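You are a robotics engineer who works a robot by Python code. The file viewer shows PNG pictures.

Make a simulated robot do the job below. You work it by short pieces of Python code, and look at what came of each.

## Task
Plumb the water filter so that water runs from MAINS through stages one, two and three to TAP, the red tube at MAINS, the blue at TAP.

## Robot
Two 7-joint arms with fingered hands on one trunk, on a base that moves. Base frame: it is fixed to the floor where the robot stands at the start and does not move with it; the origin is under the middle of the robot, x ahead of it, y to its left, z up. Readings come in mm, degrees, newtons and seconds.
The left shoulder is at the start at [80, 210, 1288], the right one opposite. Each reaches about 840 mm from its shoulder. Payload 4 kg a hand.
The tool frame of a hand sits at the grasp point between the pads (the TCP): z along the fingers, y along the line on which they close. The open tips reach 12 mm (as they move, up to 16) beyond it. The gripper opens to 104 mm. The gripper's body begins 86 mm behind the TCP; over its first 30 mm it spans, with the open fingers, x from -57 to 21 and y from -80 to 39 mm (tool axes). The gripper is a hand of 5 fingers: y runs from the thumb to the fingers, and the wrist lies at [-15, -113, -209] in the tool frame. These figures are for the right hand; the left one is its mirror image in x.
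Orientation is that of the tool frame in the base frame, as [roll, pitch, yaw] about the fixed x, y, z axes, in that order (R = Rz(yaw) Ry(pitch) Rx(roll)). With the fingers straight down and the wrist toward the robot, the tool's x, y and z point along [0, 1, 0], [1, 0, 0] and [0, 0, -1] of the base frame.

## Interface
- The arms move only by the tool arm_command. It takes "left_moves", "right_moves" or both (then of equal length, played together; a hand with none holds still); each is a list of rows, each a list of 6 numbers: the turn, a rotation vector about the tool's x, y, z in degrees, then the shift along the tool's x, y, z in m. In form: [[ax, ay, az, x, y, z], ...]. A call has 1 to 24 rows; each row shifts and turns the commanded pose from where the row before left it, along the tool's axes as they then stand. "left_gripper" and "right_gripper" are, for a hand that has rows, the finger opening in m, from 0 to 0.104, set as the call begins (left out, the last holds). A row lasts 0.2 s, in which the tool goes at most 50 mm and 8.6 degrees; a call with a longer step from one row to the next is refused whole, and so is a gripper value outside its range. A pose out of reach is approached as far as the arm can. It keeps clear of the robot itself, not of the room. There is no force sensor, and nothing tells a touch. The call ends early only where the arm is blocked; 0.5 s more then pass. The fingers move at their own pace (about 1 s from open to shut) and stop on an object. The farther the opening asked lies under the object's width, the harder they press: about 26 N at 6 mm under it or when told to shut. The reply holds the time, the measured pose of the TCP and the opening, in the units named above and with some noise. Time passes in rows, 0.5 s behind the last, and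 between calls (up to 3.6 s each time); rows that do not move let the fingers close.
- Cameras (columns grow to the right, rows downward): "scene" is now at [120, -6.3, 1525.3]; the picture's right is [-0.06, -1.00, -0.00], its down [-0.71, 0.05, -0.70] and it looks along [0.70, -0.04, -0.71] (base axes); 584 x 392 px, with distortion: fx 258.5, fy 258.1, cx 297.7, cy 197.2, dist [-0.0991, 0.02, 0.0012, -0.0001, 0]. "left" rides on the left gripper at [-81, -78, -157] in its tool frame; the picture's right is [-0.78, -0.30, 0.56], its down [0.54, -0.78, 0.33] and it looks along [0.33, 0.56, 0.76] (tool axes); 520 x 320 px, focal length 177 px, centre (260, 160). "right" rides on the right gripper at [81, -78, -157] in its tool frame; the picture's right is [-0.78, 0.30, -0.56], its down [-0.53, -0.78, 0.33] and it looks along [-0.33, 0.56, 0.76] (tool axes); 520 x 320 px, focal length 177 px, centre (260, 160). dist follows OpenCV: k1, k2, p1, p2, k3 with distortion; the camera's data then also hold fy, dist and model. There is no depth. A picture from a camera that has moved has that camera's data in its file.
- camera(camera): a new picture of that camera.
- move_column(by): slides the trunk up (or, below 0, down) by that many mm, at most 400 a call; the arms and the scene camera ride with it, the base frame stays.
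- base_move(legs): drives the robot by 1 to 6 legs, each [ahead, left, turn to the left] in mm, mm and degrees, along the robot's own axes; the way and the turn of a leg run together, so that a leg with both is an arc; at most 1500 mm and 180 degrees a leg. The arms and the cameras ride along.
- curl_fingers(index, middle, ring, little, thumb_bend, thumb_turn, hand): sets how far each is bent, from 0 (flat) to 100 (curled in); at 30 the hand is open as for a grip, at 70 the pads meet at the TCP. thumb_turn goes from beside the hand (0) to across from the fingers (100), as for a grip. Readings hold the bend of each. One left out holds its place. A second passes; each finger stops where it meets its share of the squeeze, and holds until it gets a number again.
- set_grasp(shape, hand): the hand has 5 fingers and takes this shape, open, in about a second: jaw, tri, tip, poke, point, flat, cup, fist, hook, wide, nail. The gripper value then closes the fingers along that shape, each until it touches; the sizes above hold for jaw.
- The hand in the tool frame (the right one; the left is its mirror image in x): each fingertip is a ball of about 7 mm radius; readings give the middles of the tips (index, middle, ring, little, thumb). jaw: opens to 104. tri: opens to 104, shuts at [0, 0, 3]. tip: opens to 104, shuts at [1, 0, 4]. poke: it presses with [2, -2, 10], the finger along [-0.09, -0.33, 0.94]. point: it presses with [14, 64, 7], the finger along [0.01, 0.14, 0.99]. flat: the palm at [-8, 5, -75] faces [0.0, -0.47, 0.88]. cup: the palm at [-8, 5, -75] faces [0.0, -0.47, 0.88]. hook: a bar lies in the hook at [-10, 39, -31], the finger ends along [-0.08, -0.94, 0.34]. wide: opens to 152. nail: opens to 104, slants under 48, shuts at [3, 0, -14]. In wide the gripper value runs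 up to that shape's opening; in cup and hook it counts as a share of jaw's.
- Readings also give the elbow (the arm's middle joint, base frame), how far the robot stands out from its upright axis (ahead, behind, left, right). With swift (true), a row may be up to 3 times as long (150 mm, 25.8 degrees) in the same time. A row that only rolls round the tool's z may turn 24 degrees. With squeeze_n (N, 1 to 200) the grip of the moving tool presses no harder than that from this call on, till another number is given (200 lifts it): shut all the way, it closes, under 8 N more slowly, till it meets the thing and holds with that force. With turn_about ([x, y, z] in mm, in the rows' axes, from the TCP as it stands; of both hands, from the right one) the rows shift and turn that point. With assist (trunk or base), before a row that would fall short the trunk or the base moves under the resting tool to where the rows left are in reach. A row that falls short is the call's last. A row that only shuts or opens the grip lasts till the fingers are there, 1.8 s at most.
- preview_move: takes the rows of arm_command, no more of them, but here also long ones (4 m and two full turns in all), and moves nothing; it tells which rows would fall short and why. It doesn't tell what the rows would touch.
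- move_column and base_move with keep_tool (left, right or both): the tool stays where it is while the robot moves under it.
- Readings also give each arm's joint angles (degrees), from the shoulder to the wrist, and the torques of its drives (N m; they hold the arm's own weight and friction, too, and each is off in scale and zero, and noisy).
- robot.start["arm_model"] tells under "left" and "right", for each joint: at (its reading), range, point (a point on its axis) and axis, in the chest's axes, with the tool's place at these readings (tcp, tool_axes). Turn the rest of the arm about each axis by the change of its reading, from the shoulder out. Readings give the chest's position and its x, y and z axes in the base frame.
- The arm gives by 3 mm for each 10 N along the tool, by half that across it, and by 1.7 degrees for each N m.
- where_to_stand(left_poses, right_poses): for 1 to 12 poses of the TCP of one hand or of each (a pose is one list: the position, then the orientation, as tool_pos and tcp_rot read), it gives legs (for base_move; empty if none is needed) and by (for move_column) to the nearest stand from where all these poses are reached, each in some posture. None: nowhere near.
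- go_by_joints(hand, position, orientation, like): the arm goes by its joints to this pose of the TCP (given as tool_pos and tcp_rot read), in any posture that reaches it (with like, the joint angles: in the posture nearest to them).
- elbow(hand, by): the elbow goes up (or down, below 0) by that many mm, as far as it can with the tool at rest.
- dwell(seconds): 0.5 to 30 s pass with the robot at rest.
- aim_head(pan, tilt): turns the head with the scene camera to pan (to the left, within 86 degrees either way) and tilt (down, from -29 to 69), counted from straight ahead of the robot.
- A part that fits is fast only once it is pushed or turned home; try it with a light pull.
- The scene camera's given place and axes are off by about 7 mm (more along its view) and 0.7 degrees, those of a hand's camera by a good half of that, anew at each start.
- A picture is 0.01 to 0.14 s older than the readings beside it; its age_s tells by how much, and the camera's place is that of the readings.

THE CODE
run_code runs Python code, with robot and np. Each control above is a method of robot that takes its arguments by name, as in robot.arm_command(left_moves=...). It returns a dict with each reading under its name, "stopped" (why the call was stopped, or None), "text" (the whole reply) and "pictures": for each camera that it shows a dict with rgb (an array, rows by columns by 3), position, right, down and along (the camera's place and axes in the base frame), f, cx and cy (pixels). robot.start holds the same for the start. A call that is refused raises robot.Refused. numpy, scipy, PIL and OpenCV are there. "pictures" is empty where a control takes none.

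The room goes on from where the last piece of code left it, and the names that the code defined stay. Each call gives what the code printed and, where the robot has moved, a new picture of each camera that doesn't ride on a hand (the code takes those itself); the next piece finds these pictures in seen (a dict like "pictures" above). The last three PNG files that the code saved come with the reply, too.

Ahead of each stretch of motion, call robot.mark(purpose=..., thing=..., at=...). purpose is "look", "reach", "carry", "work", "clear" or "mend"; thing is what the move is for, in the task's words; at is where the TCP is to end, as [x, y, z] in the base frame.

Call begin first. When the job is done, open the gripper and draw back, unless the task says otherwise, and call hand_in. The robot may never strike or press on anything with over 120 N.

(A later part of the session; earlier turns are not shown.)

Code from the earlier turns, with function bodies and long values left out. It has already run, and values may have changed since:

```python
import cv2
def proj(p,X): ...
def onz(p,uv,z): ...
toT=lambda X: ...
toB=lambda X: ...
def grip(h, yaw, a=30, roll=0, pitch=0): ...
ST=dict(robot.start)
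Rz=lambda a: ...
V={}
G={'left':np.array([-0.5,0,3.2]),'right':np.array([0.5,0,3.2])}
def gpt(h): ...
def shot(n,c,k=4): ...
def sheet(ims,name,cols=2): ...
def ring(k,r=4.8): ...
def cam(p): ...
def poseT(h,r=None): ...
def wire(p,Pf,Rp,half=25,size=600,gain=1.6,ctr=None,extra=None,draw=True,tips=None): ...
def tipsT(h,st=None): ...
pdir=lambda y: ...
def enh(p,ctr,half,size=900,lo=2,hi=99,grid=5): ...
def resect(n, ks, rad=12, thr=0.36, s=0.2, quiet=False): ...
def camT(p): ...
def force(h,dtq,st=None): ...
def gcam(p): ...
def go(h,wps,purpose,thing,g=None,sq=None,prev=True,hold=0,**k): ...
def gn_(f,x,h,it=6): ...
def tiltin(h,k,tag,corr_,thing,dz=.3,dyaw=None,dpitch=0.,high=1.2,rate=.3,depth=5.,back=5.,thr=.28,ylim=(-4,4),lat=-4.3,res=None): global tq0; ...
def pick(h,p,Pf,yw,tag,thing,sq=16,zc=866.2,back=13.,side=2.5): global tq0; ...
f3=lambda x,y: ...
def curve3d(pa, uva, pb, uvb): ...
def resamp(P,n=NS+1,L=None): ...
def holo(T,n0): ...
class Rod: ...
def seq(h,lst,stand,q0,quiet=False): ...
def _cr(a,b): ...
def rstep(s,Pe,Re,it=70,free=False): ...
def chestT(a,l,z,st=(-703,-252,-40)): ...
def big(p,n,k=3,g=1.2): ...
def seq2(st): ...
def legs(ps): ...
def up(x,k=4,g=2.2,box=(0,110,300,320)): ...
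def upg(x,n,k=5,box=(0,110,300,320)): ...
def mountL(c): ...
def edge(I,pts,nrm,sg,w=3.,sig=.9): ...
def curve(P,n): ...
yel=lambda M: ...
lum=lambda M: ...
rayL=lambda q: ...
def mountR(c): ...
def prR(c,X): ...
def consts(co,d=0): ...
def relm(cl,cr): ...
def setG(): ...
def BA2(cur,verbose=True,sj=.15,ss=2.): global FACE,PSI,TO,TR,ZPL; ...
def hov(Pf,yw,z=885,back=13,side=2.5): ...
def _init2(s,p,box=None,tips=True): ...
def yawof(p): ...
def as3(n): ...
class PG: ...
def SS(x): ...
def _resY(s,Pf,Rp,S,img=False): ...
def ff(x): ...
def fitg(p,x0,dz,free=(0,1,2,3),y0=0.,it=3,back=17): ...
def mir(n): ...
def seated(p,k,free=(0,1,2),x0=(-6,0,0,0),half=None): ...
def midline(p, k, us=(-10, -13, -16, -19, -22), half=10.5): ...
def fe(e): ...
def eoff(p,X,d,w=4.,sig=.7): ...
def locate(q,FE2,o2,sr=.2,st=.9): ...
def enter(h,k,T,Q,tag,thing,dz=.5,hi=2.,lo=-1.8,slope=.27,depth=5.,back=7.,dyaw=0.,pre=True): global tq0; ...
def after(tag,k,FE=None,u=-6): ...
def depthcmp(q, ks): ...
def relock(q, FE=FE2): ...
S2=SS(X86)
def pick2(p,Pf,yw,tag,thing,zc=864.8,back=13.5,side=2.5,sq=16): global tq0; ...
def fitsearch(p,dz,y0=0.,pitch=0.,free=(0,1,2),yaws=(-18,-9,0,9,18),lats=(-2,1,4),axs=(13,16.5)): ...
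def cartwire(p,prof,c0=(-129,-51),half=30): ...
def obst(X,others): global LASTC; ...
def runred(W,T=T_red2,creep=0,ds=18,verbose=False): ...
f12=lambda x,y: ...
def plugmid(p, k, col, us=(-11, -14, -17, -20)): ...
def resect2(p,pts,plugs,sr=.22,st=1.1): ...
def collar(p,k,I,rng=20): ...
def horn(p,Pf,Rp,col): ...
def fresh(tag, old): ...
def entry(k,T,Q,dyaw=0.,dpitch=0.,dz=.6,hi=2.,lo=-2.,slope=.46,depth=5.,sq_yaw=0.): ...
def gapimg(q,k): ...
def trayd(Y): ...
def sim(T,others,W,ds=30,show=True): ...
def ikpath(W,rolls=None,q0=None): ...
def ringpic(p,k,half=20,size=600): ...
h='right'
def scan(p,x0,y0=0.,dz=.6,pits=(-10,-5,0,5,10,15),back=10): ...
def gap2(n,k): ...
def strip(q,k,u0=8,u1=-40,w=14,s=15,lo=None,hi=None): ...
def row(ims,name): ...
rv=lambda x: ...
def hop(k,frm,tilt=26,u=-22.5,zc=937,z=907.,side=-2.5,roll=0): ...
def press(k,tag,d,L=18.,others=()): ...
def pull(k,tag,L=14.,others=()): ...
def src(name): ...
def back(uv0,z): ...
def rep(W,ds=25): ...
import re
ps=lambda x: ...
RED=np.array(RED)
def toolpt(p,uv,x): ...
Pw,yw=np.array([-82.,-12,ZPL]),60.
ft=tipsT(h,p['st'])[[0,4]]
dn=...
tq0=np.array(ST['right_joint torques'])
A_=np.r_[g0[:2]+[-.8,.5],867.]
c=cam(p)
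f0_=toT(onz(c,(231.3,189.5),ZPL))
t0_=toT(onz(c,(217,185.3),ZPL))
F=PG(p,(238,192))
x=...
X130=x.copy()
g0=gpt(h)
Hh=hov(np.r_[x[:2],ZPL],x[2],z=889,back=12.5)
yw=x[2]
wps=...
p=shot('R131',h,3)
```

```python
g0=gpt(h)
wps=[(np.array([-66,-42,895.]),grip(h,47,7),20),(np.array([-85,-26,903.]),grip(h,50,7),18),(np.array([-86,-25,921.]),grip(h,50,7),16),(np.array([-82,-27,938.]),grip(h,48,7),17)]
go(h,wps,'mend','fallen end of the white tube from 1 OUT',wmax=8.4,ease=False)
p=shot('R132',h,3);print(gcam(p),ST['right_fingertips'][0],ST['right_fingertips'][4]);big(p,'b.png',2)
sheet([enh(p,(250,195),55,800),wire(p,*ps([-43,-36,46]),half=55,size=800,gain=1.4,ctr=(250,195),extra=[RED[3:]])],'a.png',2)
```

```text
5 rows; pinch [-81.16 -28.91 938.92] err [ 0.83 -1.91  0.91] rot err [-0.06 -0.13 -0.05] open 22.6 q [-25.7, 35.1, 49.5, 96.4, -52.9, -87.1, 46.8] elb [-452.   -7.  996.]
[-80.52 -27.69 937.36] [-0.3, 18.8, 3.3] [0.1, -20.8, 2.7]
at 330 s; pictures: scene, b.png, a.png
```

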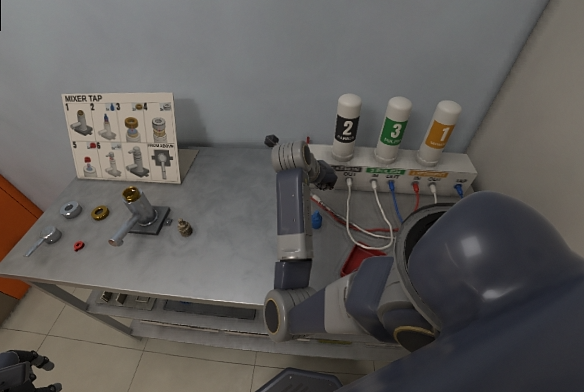

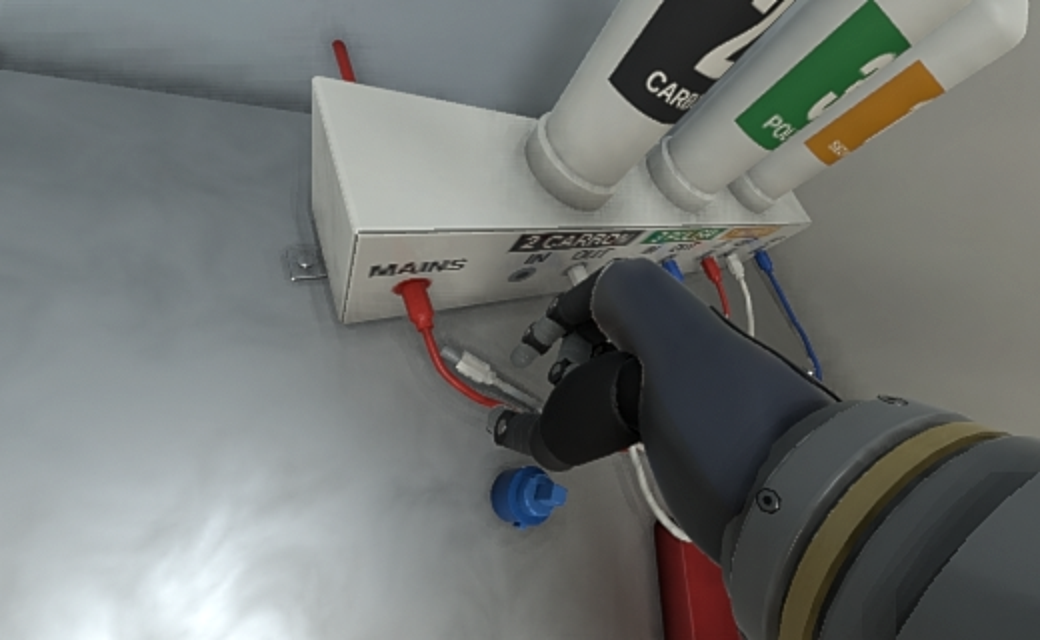

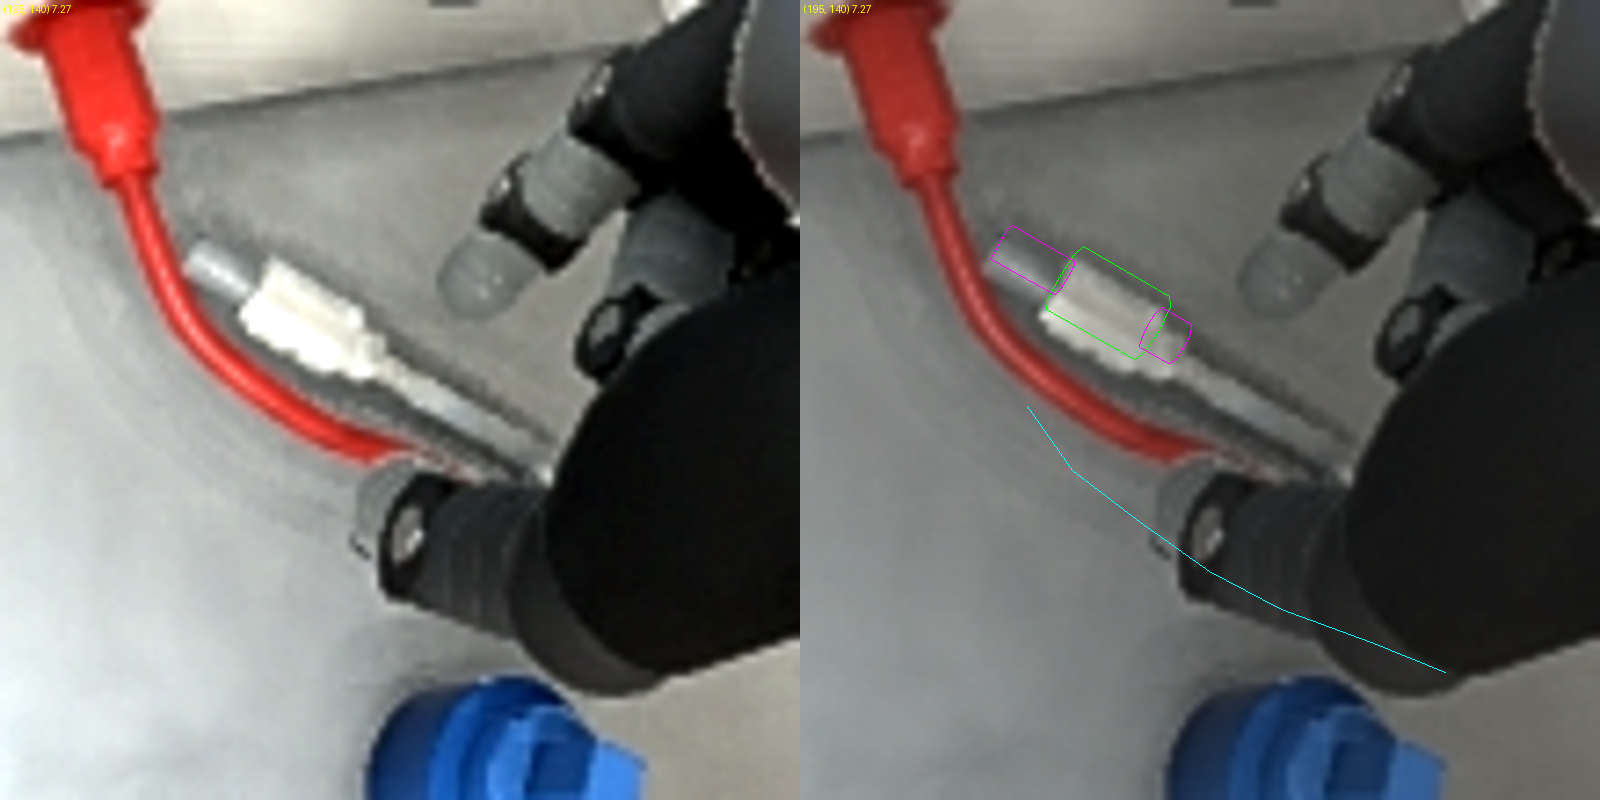

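```python
p=V['R132'];resect('R132',['2in'],thr=.5);c=cam(p)
F=PG(p,(236,183));x=np.array([-44.5,-34.5,47])
for i in range(3):
    F.setmask(*ps(x),S2,back=26);x,rms,sd=gn_(lambda x:F.res(*ps(x),S2),x,[.25,.25,1],3);print(x,rms)
X132=x.copy();Pf=np.r_[x[:2],ZPL]
for uv,z in[((140,215),906),((175,300),903),((240,385),900),((310,432),897),((370,453),895)]:
    for dz in(0,-5):
        X=toT(onz(c,np.array(uv)/7.27+[195,140]-.5,z+dz));d=X-Pf;print(np.round(X),'back %.0f lateral %.0f'%(-d@pdir(x[2]),d@pdir(x[2]+90)),end=' | ')
    print()
HP=np.array([[24,43,-62],[19,44,-35],[15,39,-8],[24,20,-100],[-58,41,-70],[-11,41,-62]],float)
def umax(g,R): return (np.array(g,float)+(HP-G[h])@R.T)[:,0].max()
for yw in(35,40,47):
    for a in(7,12): print(yw,a,round(umax(hov(Pf,x[2],z=865,back=13),grip(h,yw,a)),1))
print('before',umax(gcam(V['R131']),grip(h,46.7,7)))
sheet([enh(p,(238,185),22,600),wire(p,*ps(x),half=22,size=600,gain=1.3,ctr=(238,185))],'a.png',2)
```

```text
R132 2in [260.65 136.98] [-0.36  0.19] 0.37
R132 e [ 0.02  0.04  0.    0.33 -0.17 -0.03] ['2in']
[-44.32 -33.38  44.73] 0.19617235773068256
[-44.51 -33.26  44.13] 0.19028170353099869
[-44.6  -33.27  44.23] 0.19153590699213027
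[-36.  -1. 906.] back -29 lateral 17 | [-35.  -3. 901.] back -28 lateral 15 | 
[-51.  -4. 903.] back -16 lateral 26 | [-50.  -5. 898.] back -15 lateral 24 | 
[-68. -11. 900.] back 1 lateral 32 | [-67. -13. 895.] back 2 lateral 30 | 
[-79. -22. 897.] back 17 lateral 32 | [-79. -25. 892.] back 18 lateral 30 | 
[-86. -33. 895.] back 29 lateral 29 | [-85. -36. 890.] back 31 lateral 27 | 
35 7 -16.5
35 12 -20.4
40 7 -14.5
40 12 -18.0
47 7 -12.0
47 12 -15.0
before -6.4548727497994705
at 330 s; pictures: a.png
```

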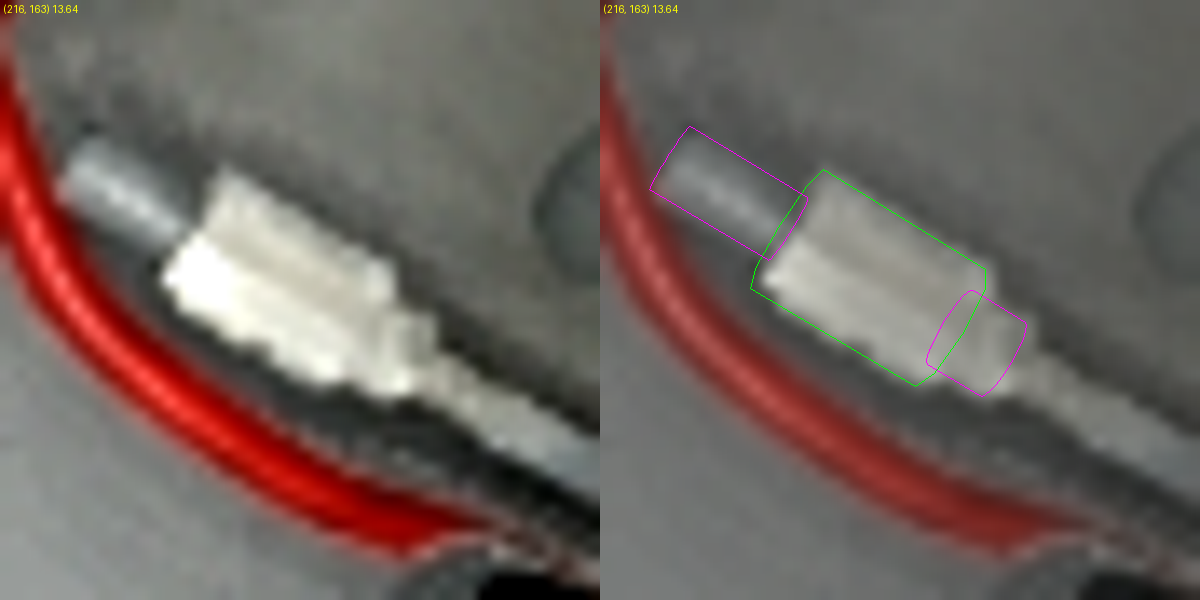

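```python
sheet([enh(V[n],(250,192),20,600,lo=5,hi=97) for n in('R125','R126','R127','R99','R100','R102')],'a.png',3)
for n in('R125','R126','R99','R100','R101','R106'): print(n,V[n]['st']['right_fingertips'][0],V[n]['st']['right_fingertips'][4],V[n]['st']['right_opening'],np.round(gcam(V[n]),1))
q=V['R126'];F=scan(q,[13.4,2.6,8,5],yawof(q),pits=(0,5,10,15,20))
```

```text
R125 [0.2, 8.6, 4.0] [0.2, -16.4, 2.7] 10.9 [-219.9   14.5  865. ]
R126 [0.2, 8.6, 4.0] [-0.2, -14.7, 3.4] 10.0 [-43.  -92.3 906.8]
R99 [1.2, 12.2, 3.8] [-0.3, -13.7, 2.7] 12.5 [-325.4  151.2  866. ]
R100 [1.2, 12.2, 3.8] [0.8, -12.9, 3.0] 11.9 [ -82.5 -156.3  997.1]
R101 [4.2, 12.2, 4.2] [0.8, -12.9, 3.0] 11.9 [ -48.4 -146.1  903.3]
R106 [0.9, 11.1, 5.0] [5.5, -13.9, 3.3] 10.9 [ -32.9 -144.   907.2]
0 [13.24  1.02 12.47] 0.3174 face 10.8 tip [-13.79 -86.75 907.37]
5 [13.96  1.1  14.17] 0.317 face 15.9 tip [-13.34 -85.7  910.  ]
10 [14.42  1.43 14.32] 0.3277 face 20.6 tip [-13.23 -85.26 912.7 ]
15 [14.62  1.86 13.74] 0.3485 face 25.0 tip [-13.53 -85.21 915.36]
20 [12.72  0.54 17.19] 0.4177 face 31.7 tip [-16.5  -85.38 917.28]
at 330 s; pictures: a.png
```

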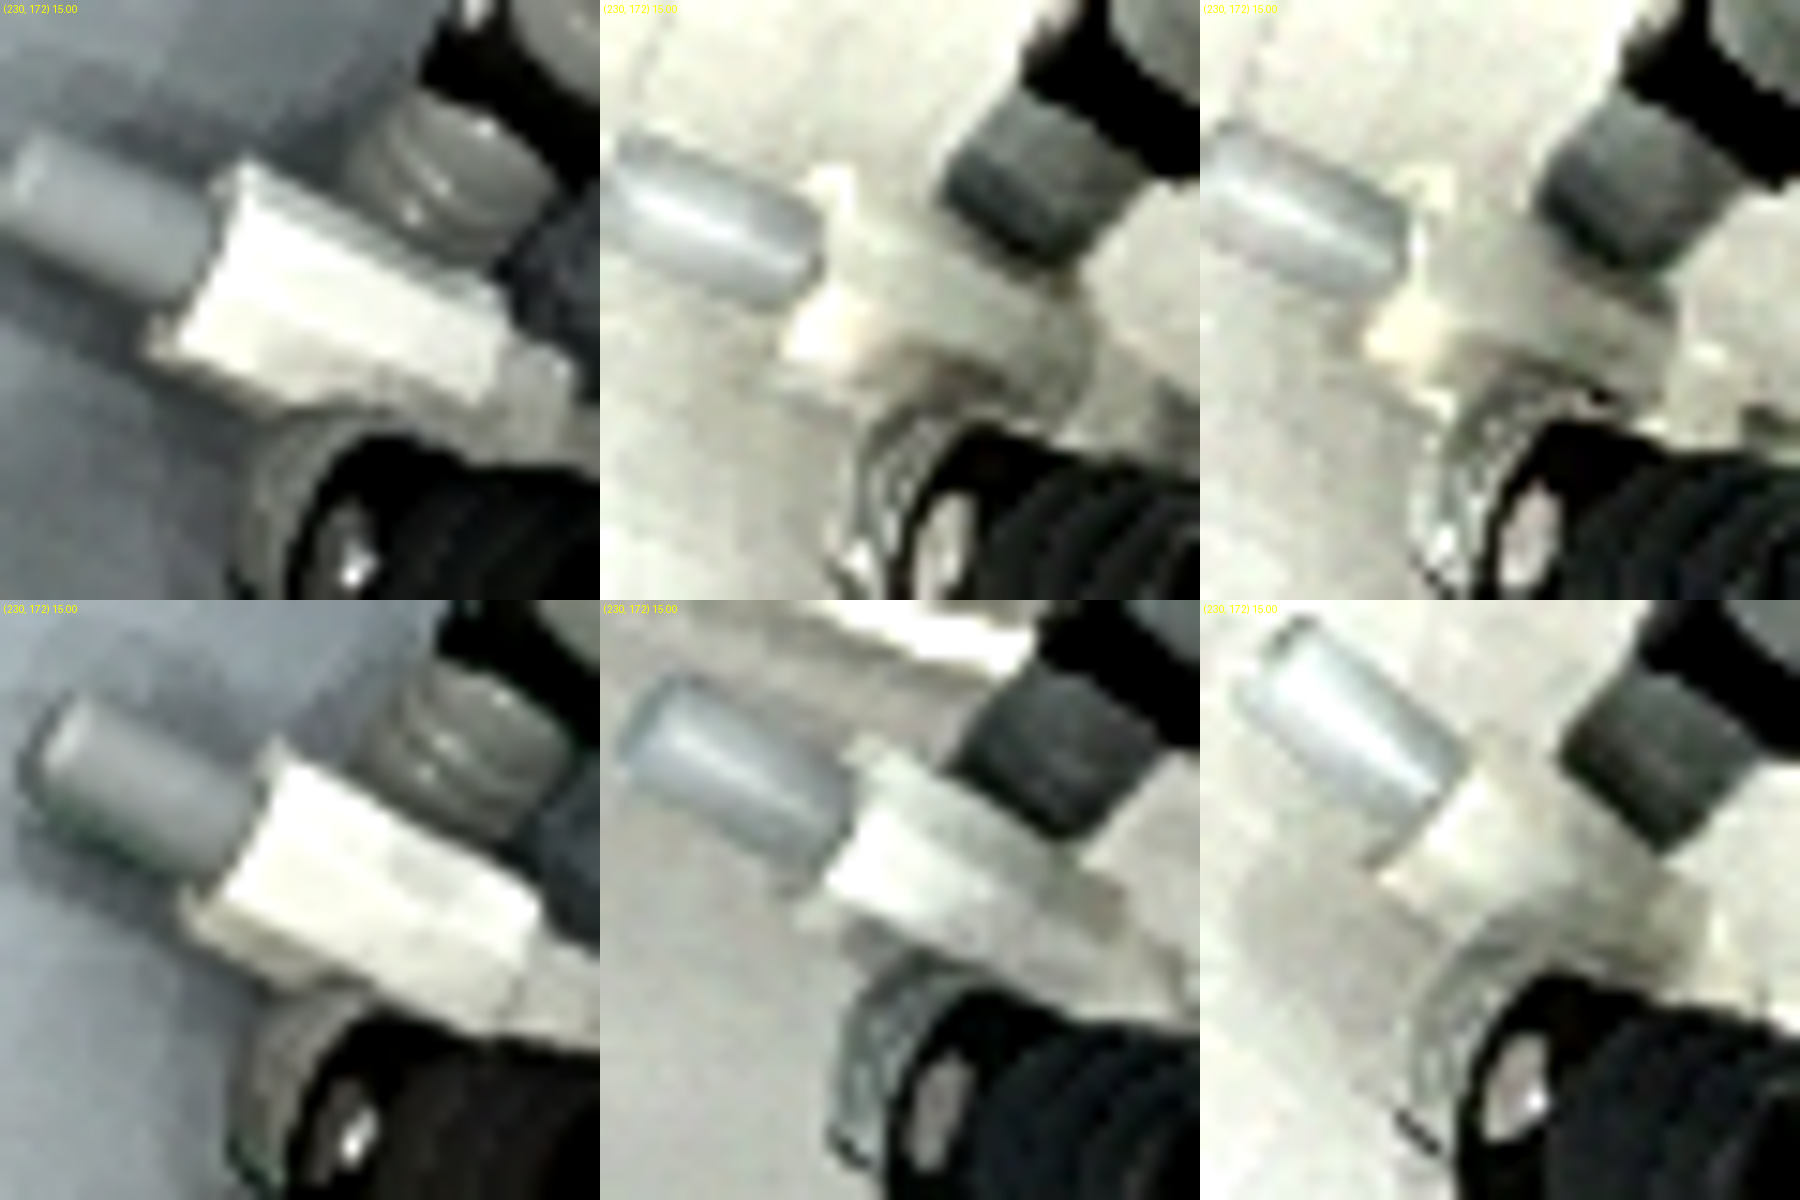

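```python
yw=X132[2];Hh=hov(np.r_[X132[:2],ZPL],yw,z=885,back=12.7,side=2.);Rg=grip(h,yw,7);inw=np.array([.4,-.92,0])
wps=[(Hh+inw*6+[-5,0,44],grip(h,yw-2,8),24),(Hh+inw*7+[0,0,24],grip(h,yw-3,8),18),(Hh+inw*6+[0,0,7],grip(h,yw-2,7),14),(Hh,Rg,9)]
print([round(umax(w[0],w[1])) for w in wps])
go(h,wps,'mend','fallen end of the white tube from 1 OUT',g=27,wmax=8.4,ease=False)
p=shot('R133',h,3);print(gcam(p),ST['right_fingertips'][0],ST['right_fingertips'][4]);big(p,'b.png',2)
resect('R133',['2in'],thr=.5);F=PG(p,(245,196));x=X132.copy()
for i in range(3):
    F.setmask(*ps(x),S2,back=20);x,rms,sd=gn_(lambda x:F.res(*ps(x),S2),x,[.25,.25,1],3);print(x,rms)
X133=x.copy()
sheet([enh(p,(248,198),36,800),wire(p,*ps(x),half=36,size=800,gain=1.4,ctr=(248,198))],'a.png',2)
```

```text
[-17, -12, -11, -13]
5 rows; pinch [-52.04 -43.4  885.8 ] err [0.24 0.17 0.79] rot err [ 0.   -0.2  -0.18] open 24.0 q [-20.8, 33.8, 50.9, 85.7, -52.4, -78.6, 54.4] elb [-446.  -15.  994.]
[-49.72 -42.96 884.39] [0.3, 19.2, 4.3] [0.3, -21.2, 2.4]
  R133 2in [276.6  136.13] [-0.23 -0.38] 0.48
R133 e [-0.03  0.02  0.    0.2   0.33  0.02] ['2in']
[-44.1  -33.3   44.43] 0.23455703927893085
[-44.11 -33.31  44.62] 0.23588864316427222
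[-44.1  -33.34  44.37] 0.2356879230480538
at 331 s; pictures: scene, b.png, a.png
```

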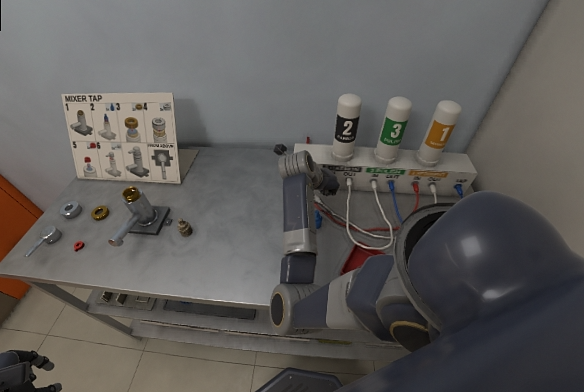

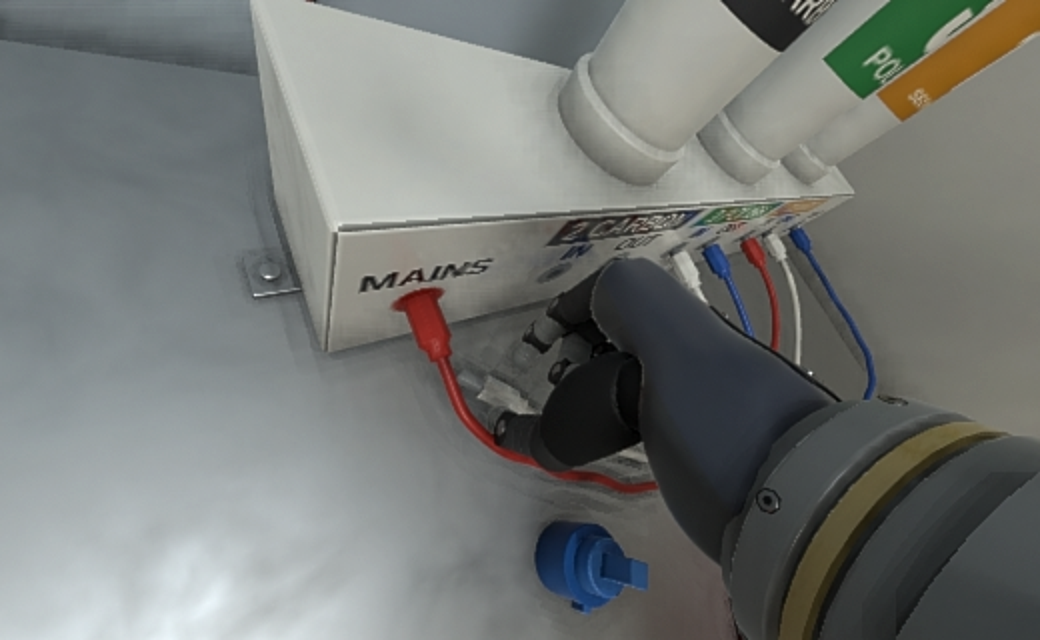

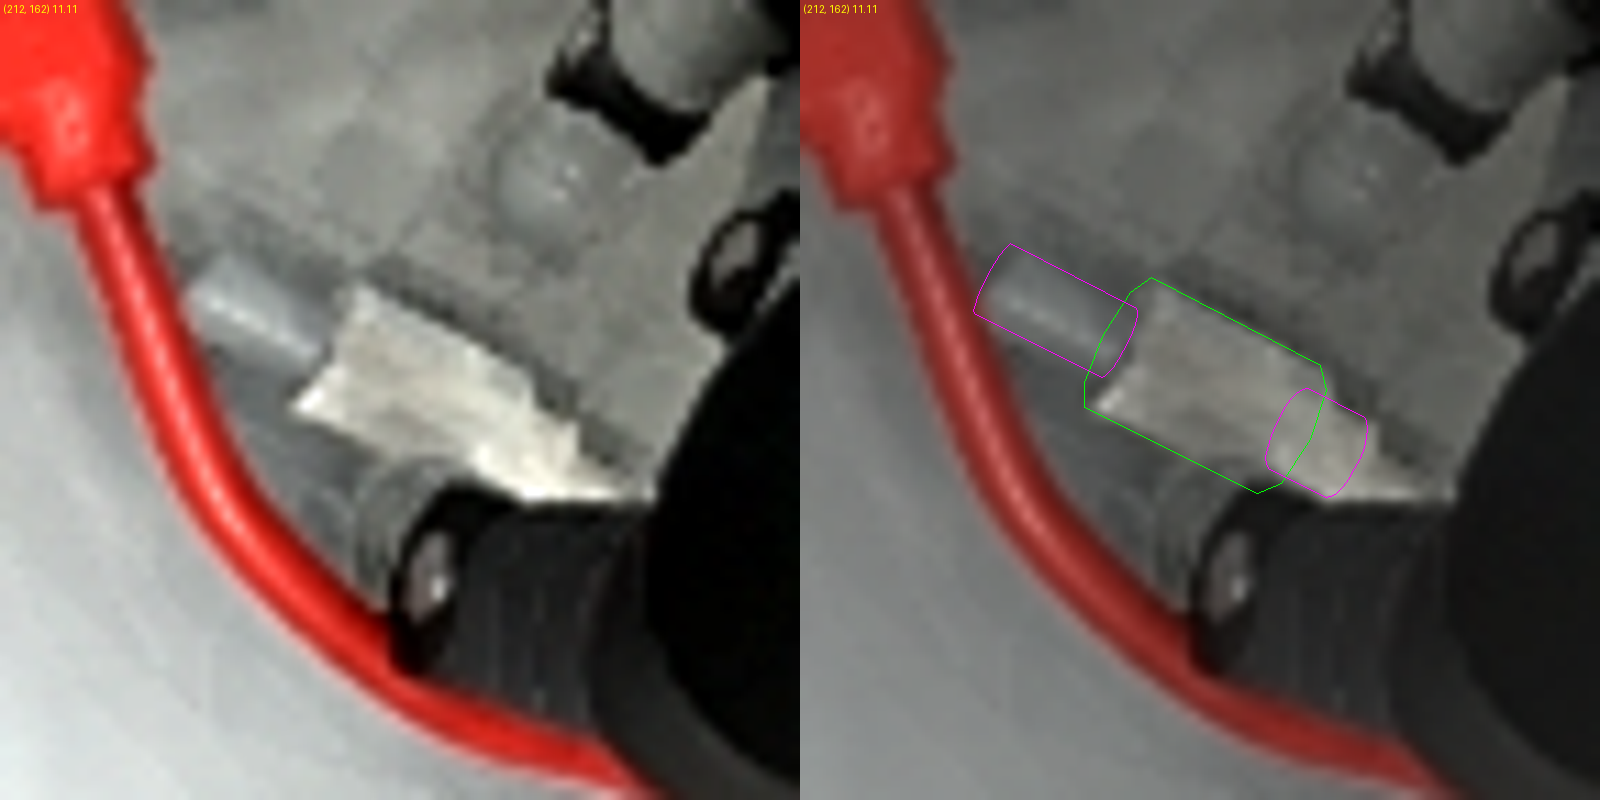

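```python
def track(p0,p1,X,half=6,rng=7):
    # shift of the stem point X between two pictures from the same pose, in the table frame at constant height
    c=cam(p0);uv=proj(c,toB(X));s=4;x0,y0=int(round(uv[0])),int(round(uv[1]))
    def up(p,r):
        a=p['rgb'][y0-r:y0+r+1,x0-r:x0+r+1].astype(np.float32);a=a.mean(2)-2*(a[...,2]-a[...,0]);return cv2.resize(a,None,fx=s,fy=s,interpolation=cv2.INTER_CUBIC)
    m=cv2.matchTemplate(up(p1,half+rng),up(p0,half),cv2.TM_CCOEFF_NORMED);j,i=np.unravel_index(m.argmax(),m.shape);d=np.array([i,j])/s-rng
    return toT(onz(c,uv+d,X[2]))-X,float(m.max())
print(track(V['R126'],V['R127'],np.array([-16.5,-87.5,910.])),track(V['R126'],V['R128'],np.array([-16.5,-87.5,910.])))
q=pick2(V['R133'],np.r_[X133[:2],ZPL],X133[2],'R134','fallen end of the white tube from 1 OUT',zc=864.7,back=13.)
big(q,'b.png',2);sheet([enh(q,(250,192),20,600,lo=5,hi=97),enh(V['R99'],(250,192),20,600,lo=5,hi=97),enh(V['R125'],(250,192),20,600,lo=5,hi=97)],'a.png',3)
```

```text
(array([ 1.03, -0.51, -0.01]), 0.8545399308204651) (array([-8.87,  2.56, -0.01]), 0.6055750250816345)
d [ -1.45  -1.15 -19.64] dyaw 0.29369989688063924
down [-51.61 -43.68 865.99] -5.640608323019104
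pinch [-55.24 -44.03 866.19] moved [-3.62 -0.34  0.2 ] turn [-0.21  0.07  0.19] open 4.4 stopped None tq [0.11, 8.05, -2.02, 4.09, -0.52, 0.45, -0.03]
shut [-53.76 -44.7  865.26] [1.6, 9.5, 5.3] [-0.4, -15.1, 2.8] [ 0.8  -0.49 -1.63]
at 334 s; pictures: scene, b.png, a.png
```

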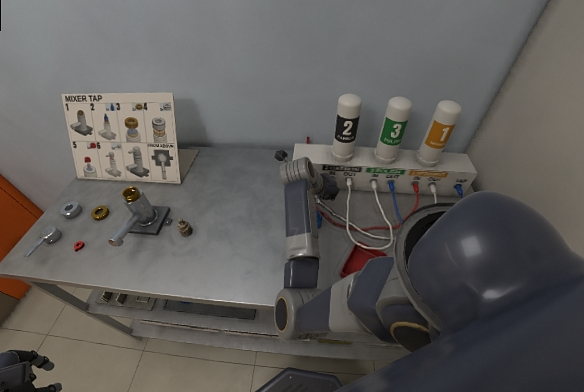

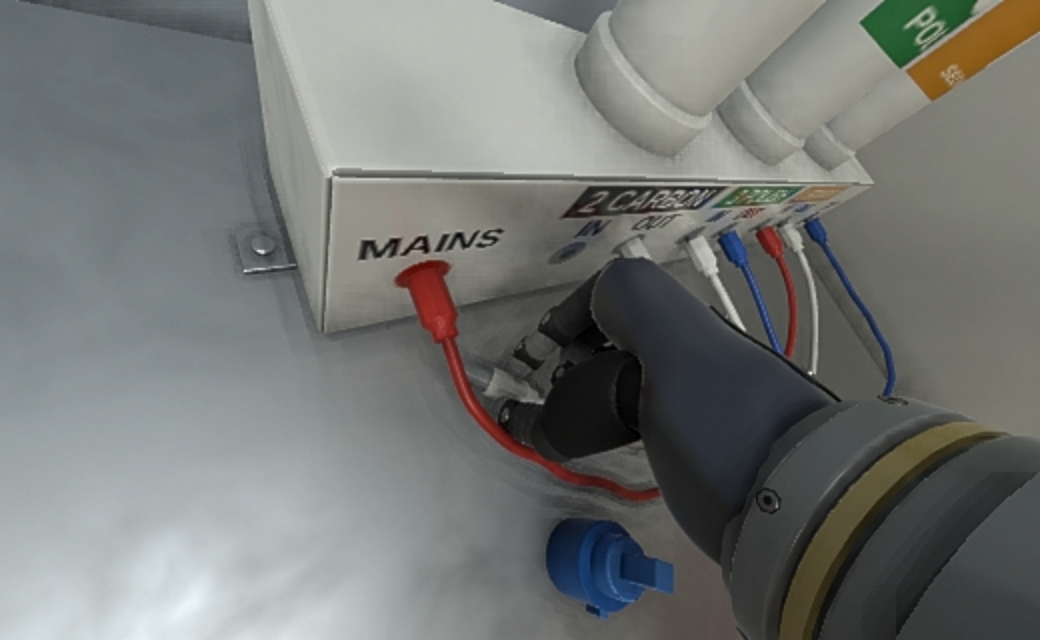

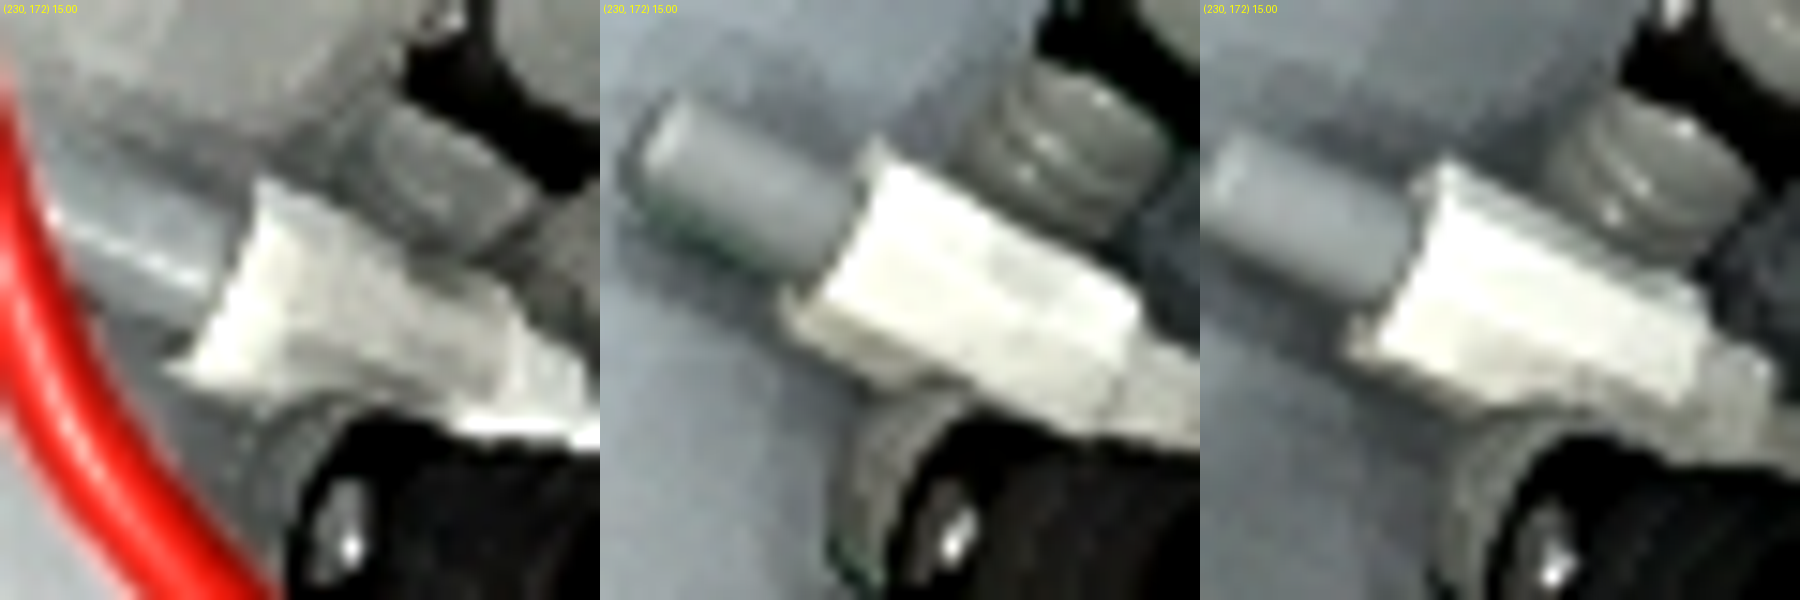

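```python
q2=shot('R135',h,3)
x,rms,sd,Pf_,R_,F=fitg(q2,[12.5,4.5,0,0],2.,(0,1,2),yawof(q2),back=10);print(x,rms,Pf_,gcam(q2))
sheet([enh(V['R134'],(250,192),22,800,lo=15,hi=90),enh(q2,(250,192),22,800,lo=15,hi=90),wire(q2,Pf_,R_,half=22,size=800,gain=2,ctr=(250,192)),enh(V['R117'],(250,192),22,800,lo=15,hi=90)],'a.png',2)
print(ST['right_fingertips'],{k:ST[k] for k in ST if 'right' in k and ('bend' in k or 'finger' in k)})
print([(n,V[n]['st']['right_opening'],V[n]['st']['right_fingertips'][0],V[n]['st']['right_fingertips'][4]) for n in V if n[0]=='R' and 'st' in V[n] and 70<int(re.sub(r'\D','',n) or 0)<100])
```

```text
[14.17  5.75  3.    0.  ] 0.2308841161766712 [-48.22 -30.15 867.26] [-53.76 -44.7  865.26]
[[1.6, 9.5, 5.3], [-8.8, -4.3, -53.0], [-24.2, -7.0, -60.3], [-34.6, -7.9, -66.1], [-0.4, -15.1, 2.8]] {'right_bend': [66.0, 96.0, 98.0, 99.0, 66.0, 100.0], 'right_fingertips': [[1.6, 9.5, 5.3], [-8.8, -4.3, -53.0], [-24.2, -7.0, -60.3], [-34.6, -7.9, -66.1], [-0.4, -15.1, 2.8]]}
[('R71', 11.8, [-0.4, 12.7, 3.8], [0.1, -12.0, 2.8]), ('R72', 11.8, [-0.4, 12.7, 3.8], [0.1, -12.0, 2.8]), ('R73', 15.4, [1.0, 14.9, 3.4], [-0.1, -15.1, 2.1]), ('R74', 14.3, [1.1, 11.8, 3.4], [-0.2, -12.7, 3.0]), ('R75', 14.3, [1.1, 11.8, 3.4], [-0.2, -12.7, 3.0]), ('R76', 14.3, [1.1, 11.8, 3.4], [-0.2, -12.7, 3.0]), ('R77', 13.8, [4.2, 11.9, 3.8], [-0.2, -12.4, 1.3]), ('R78', 13.7, [3.9, 12.6, 4.4], [4.4, -11.8, 2.3]), ('R79', 13.1, [3.9, 12.6, 4.4], [3.7, -11.8, 2.8]), ('R80', 13.1, [3.9, 12.6, 4.4], [3.7, -12.3, 1.8]), ('R81', 13.1, [3.9, 12.6, 4.4], [1.3, -12.2, 2.2]), ('R82', 13.2, [2.8, 13.1, 3.9], [1.6, -11.0, 1.9]), ('R83', 13.5, [2.8, 13.1, 3.9], [1.6, -11.0, 1.9]), ('R84', 12.8, [3.0, 12.0, 3.4], [1.6, -11.0, 1.9]), ('R85', 12.6, [3.7, 11.9, 4.1], [5.2, -10.9, 1.9]), ('R86', 33.0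, [0.1, 22.3, 4.0], [0.9, -22.9, 2.9]), ('R87', 9.5, [3.9, 9.9, 4.8], [4.9, -10.7, 1.9]), ('R88', 9.5, [3.9, 9.9, 4.8], [4.9, -10.7, 1.9]), ('R89', 9.5, [3.9, 9.9, 4.8], [4.9, -10.7, 1.9]), ('R90', 8.2, [1.1, 9.6, 4.1], [3.1, -12.4, 3.3]), ('R91', 8.3, [1.1, 9.6, 4.1], [1.4, -12.0, 3.2]), ('R92', 8.3, [1.1, 9.6, 4.1], [1.4, -12.0, 3.2]), ('R93', 8.3, [1.1, 9.6, 4.1], [0.2, -11.4, 2.9]), ('R94', 8.8, [1.1, 9.6, 4.1], [-1.7, -12.0, 1.5]), ('R95', 8.4, [0.7, 8.7, 2.9], [0.2, -11.1, 3.0]), ('R96', 8.3, [2.3, 7.9, 4.1], [3.0, -11.8, 3.0]), ('R97', 31.8, [0.2, 23.3, 4.2], [0.8, -23.5, 3.1]), ('R98', 12.5, [1.2, 12.2, 3.8], [-0.3, -13.7, 2.7]), ('R99', 12.5, [1.2, 12.2, 3.8], [-0.3, -13.7, 2.7])]
at 334 s; pictures: a.png
```

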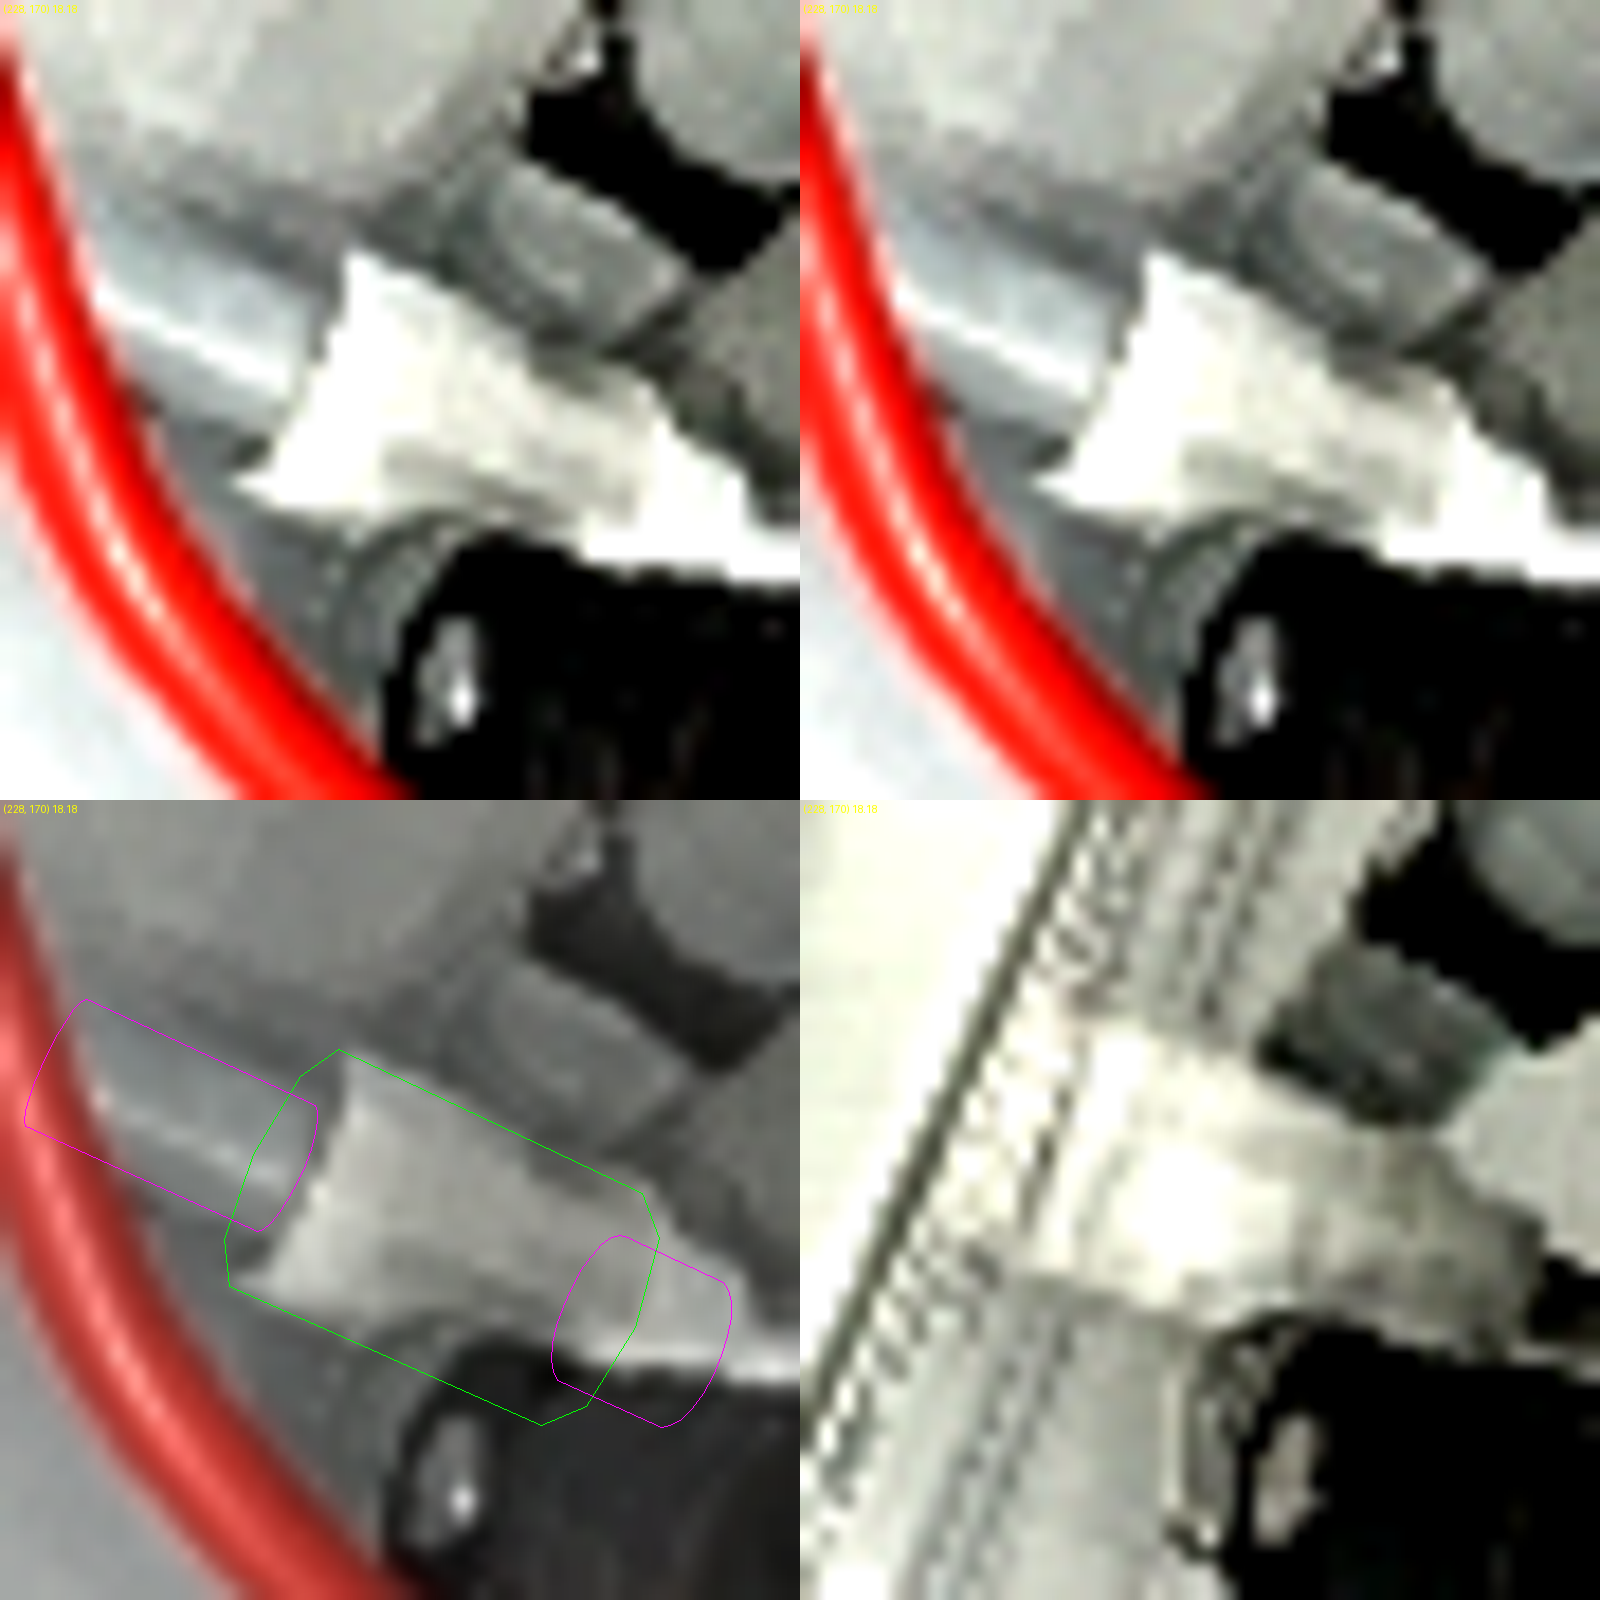

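```python
g0=gcam(V['R135']);R0=poseT(h)[1];off=gpt(h)-g0;print(off)
Wd=[(-52,-61,887,31,3,20),(-46,-82,900,13,6,22),(-39,-92,905.5,-2,7,14)]
wps=[(g0+off+[0,-1,9],R0,9)]+[(np.array(w[:3],float)+off*.6,grip(h,w[3],7,0,w[4]),w[5]) for w in Wd]
go(h,wps,'carry','white tube, end for stage two IN',sq=16,wmax=8.4,ease=False)
tq0=np.array(ST['right_joint torques'])
p=shot('R136',h,2);print(gcam(p),yawof(p),ST['right_fingertips'][0],ST['right_fingertips'][4],ST['right_opening'])
big(p,'c.png',2)
o=resect2(p,[],[('MAINS','red'),('3out','blue'),('1in','red'),('TAP','blue')]);print(camT(p)[0])
row([strip(p,'MAINS',lo=30,hi=140),strip(p,'2in',lo=40,hi=115),strip(p,'2out',lo=30,hi=140),strip(p,'3in',lo=30,hi=160)],'b.png')
x,rms,sd,Pf,Rp,F=fitsearch(p,.6,yawof(p),8,yaws=(-9,0,9,18,27),lats=(1,4,6));print(x,rms,Pf+Rp[:,0]*S2['Ls'])
sheet([enh(p,(244,188),24,800,lo=10,hi=90),wire(p,Pf,Rp,half=24,size=800,gain=1.9,ctr=(244,188),extra=[ring('2in')])],'a.png',2)
```

```text
[-1.48  0.67  0.93]
7 rows; pinch [-38.63 -90.93 906.06] err [1.27 0.67 0.01] rot err [ 0.03  0.08 -0.12] open 3.8 q [-13.2, 47.0, 52.2, 71.1, -74.3, -91.6, 96.1] elb [-394.   21. 1037.]
[-38.44 -91.37 906.84] -2.059703811218934 [1.1, 9.0, 4.5] [-2.0, -15.2, 3.6] 3.8
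[('MAINS', np.float64(-0.25), np.float64(14.2)), ('3out', np.float64(0.02), np.float64(14.4)), ('1in', np.float64(0.22), np.float64(13.3)), ('TAP', np.float64(0.15), np.float64(14.3))]
e [ 0.01  0.01  0.   -0.    0.12 -0.3 ] res [ 0.1  0.1 -0.2  0. ] g [-38.45 -91.14 907.04] [-0.01  0.23  0.21]
[   5.17  -10.53 1087.84]
[12.45  5.42  7.08  8.  ] 0.22800079982446259 [ -9.95 -83.24 911.63]
at 336 s; pictures: scene, c.png, b.png, a.png
```

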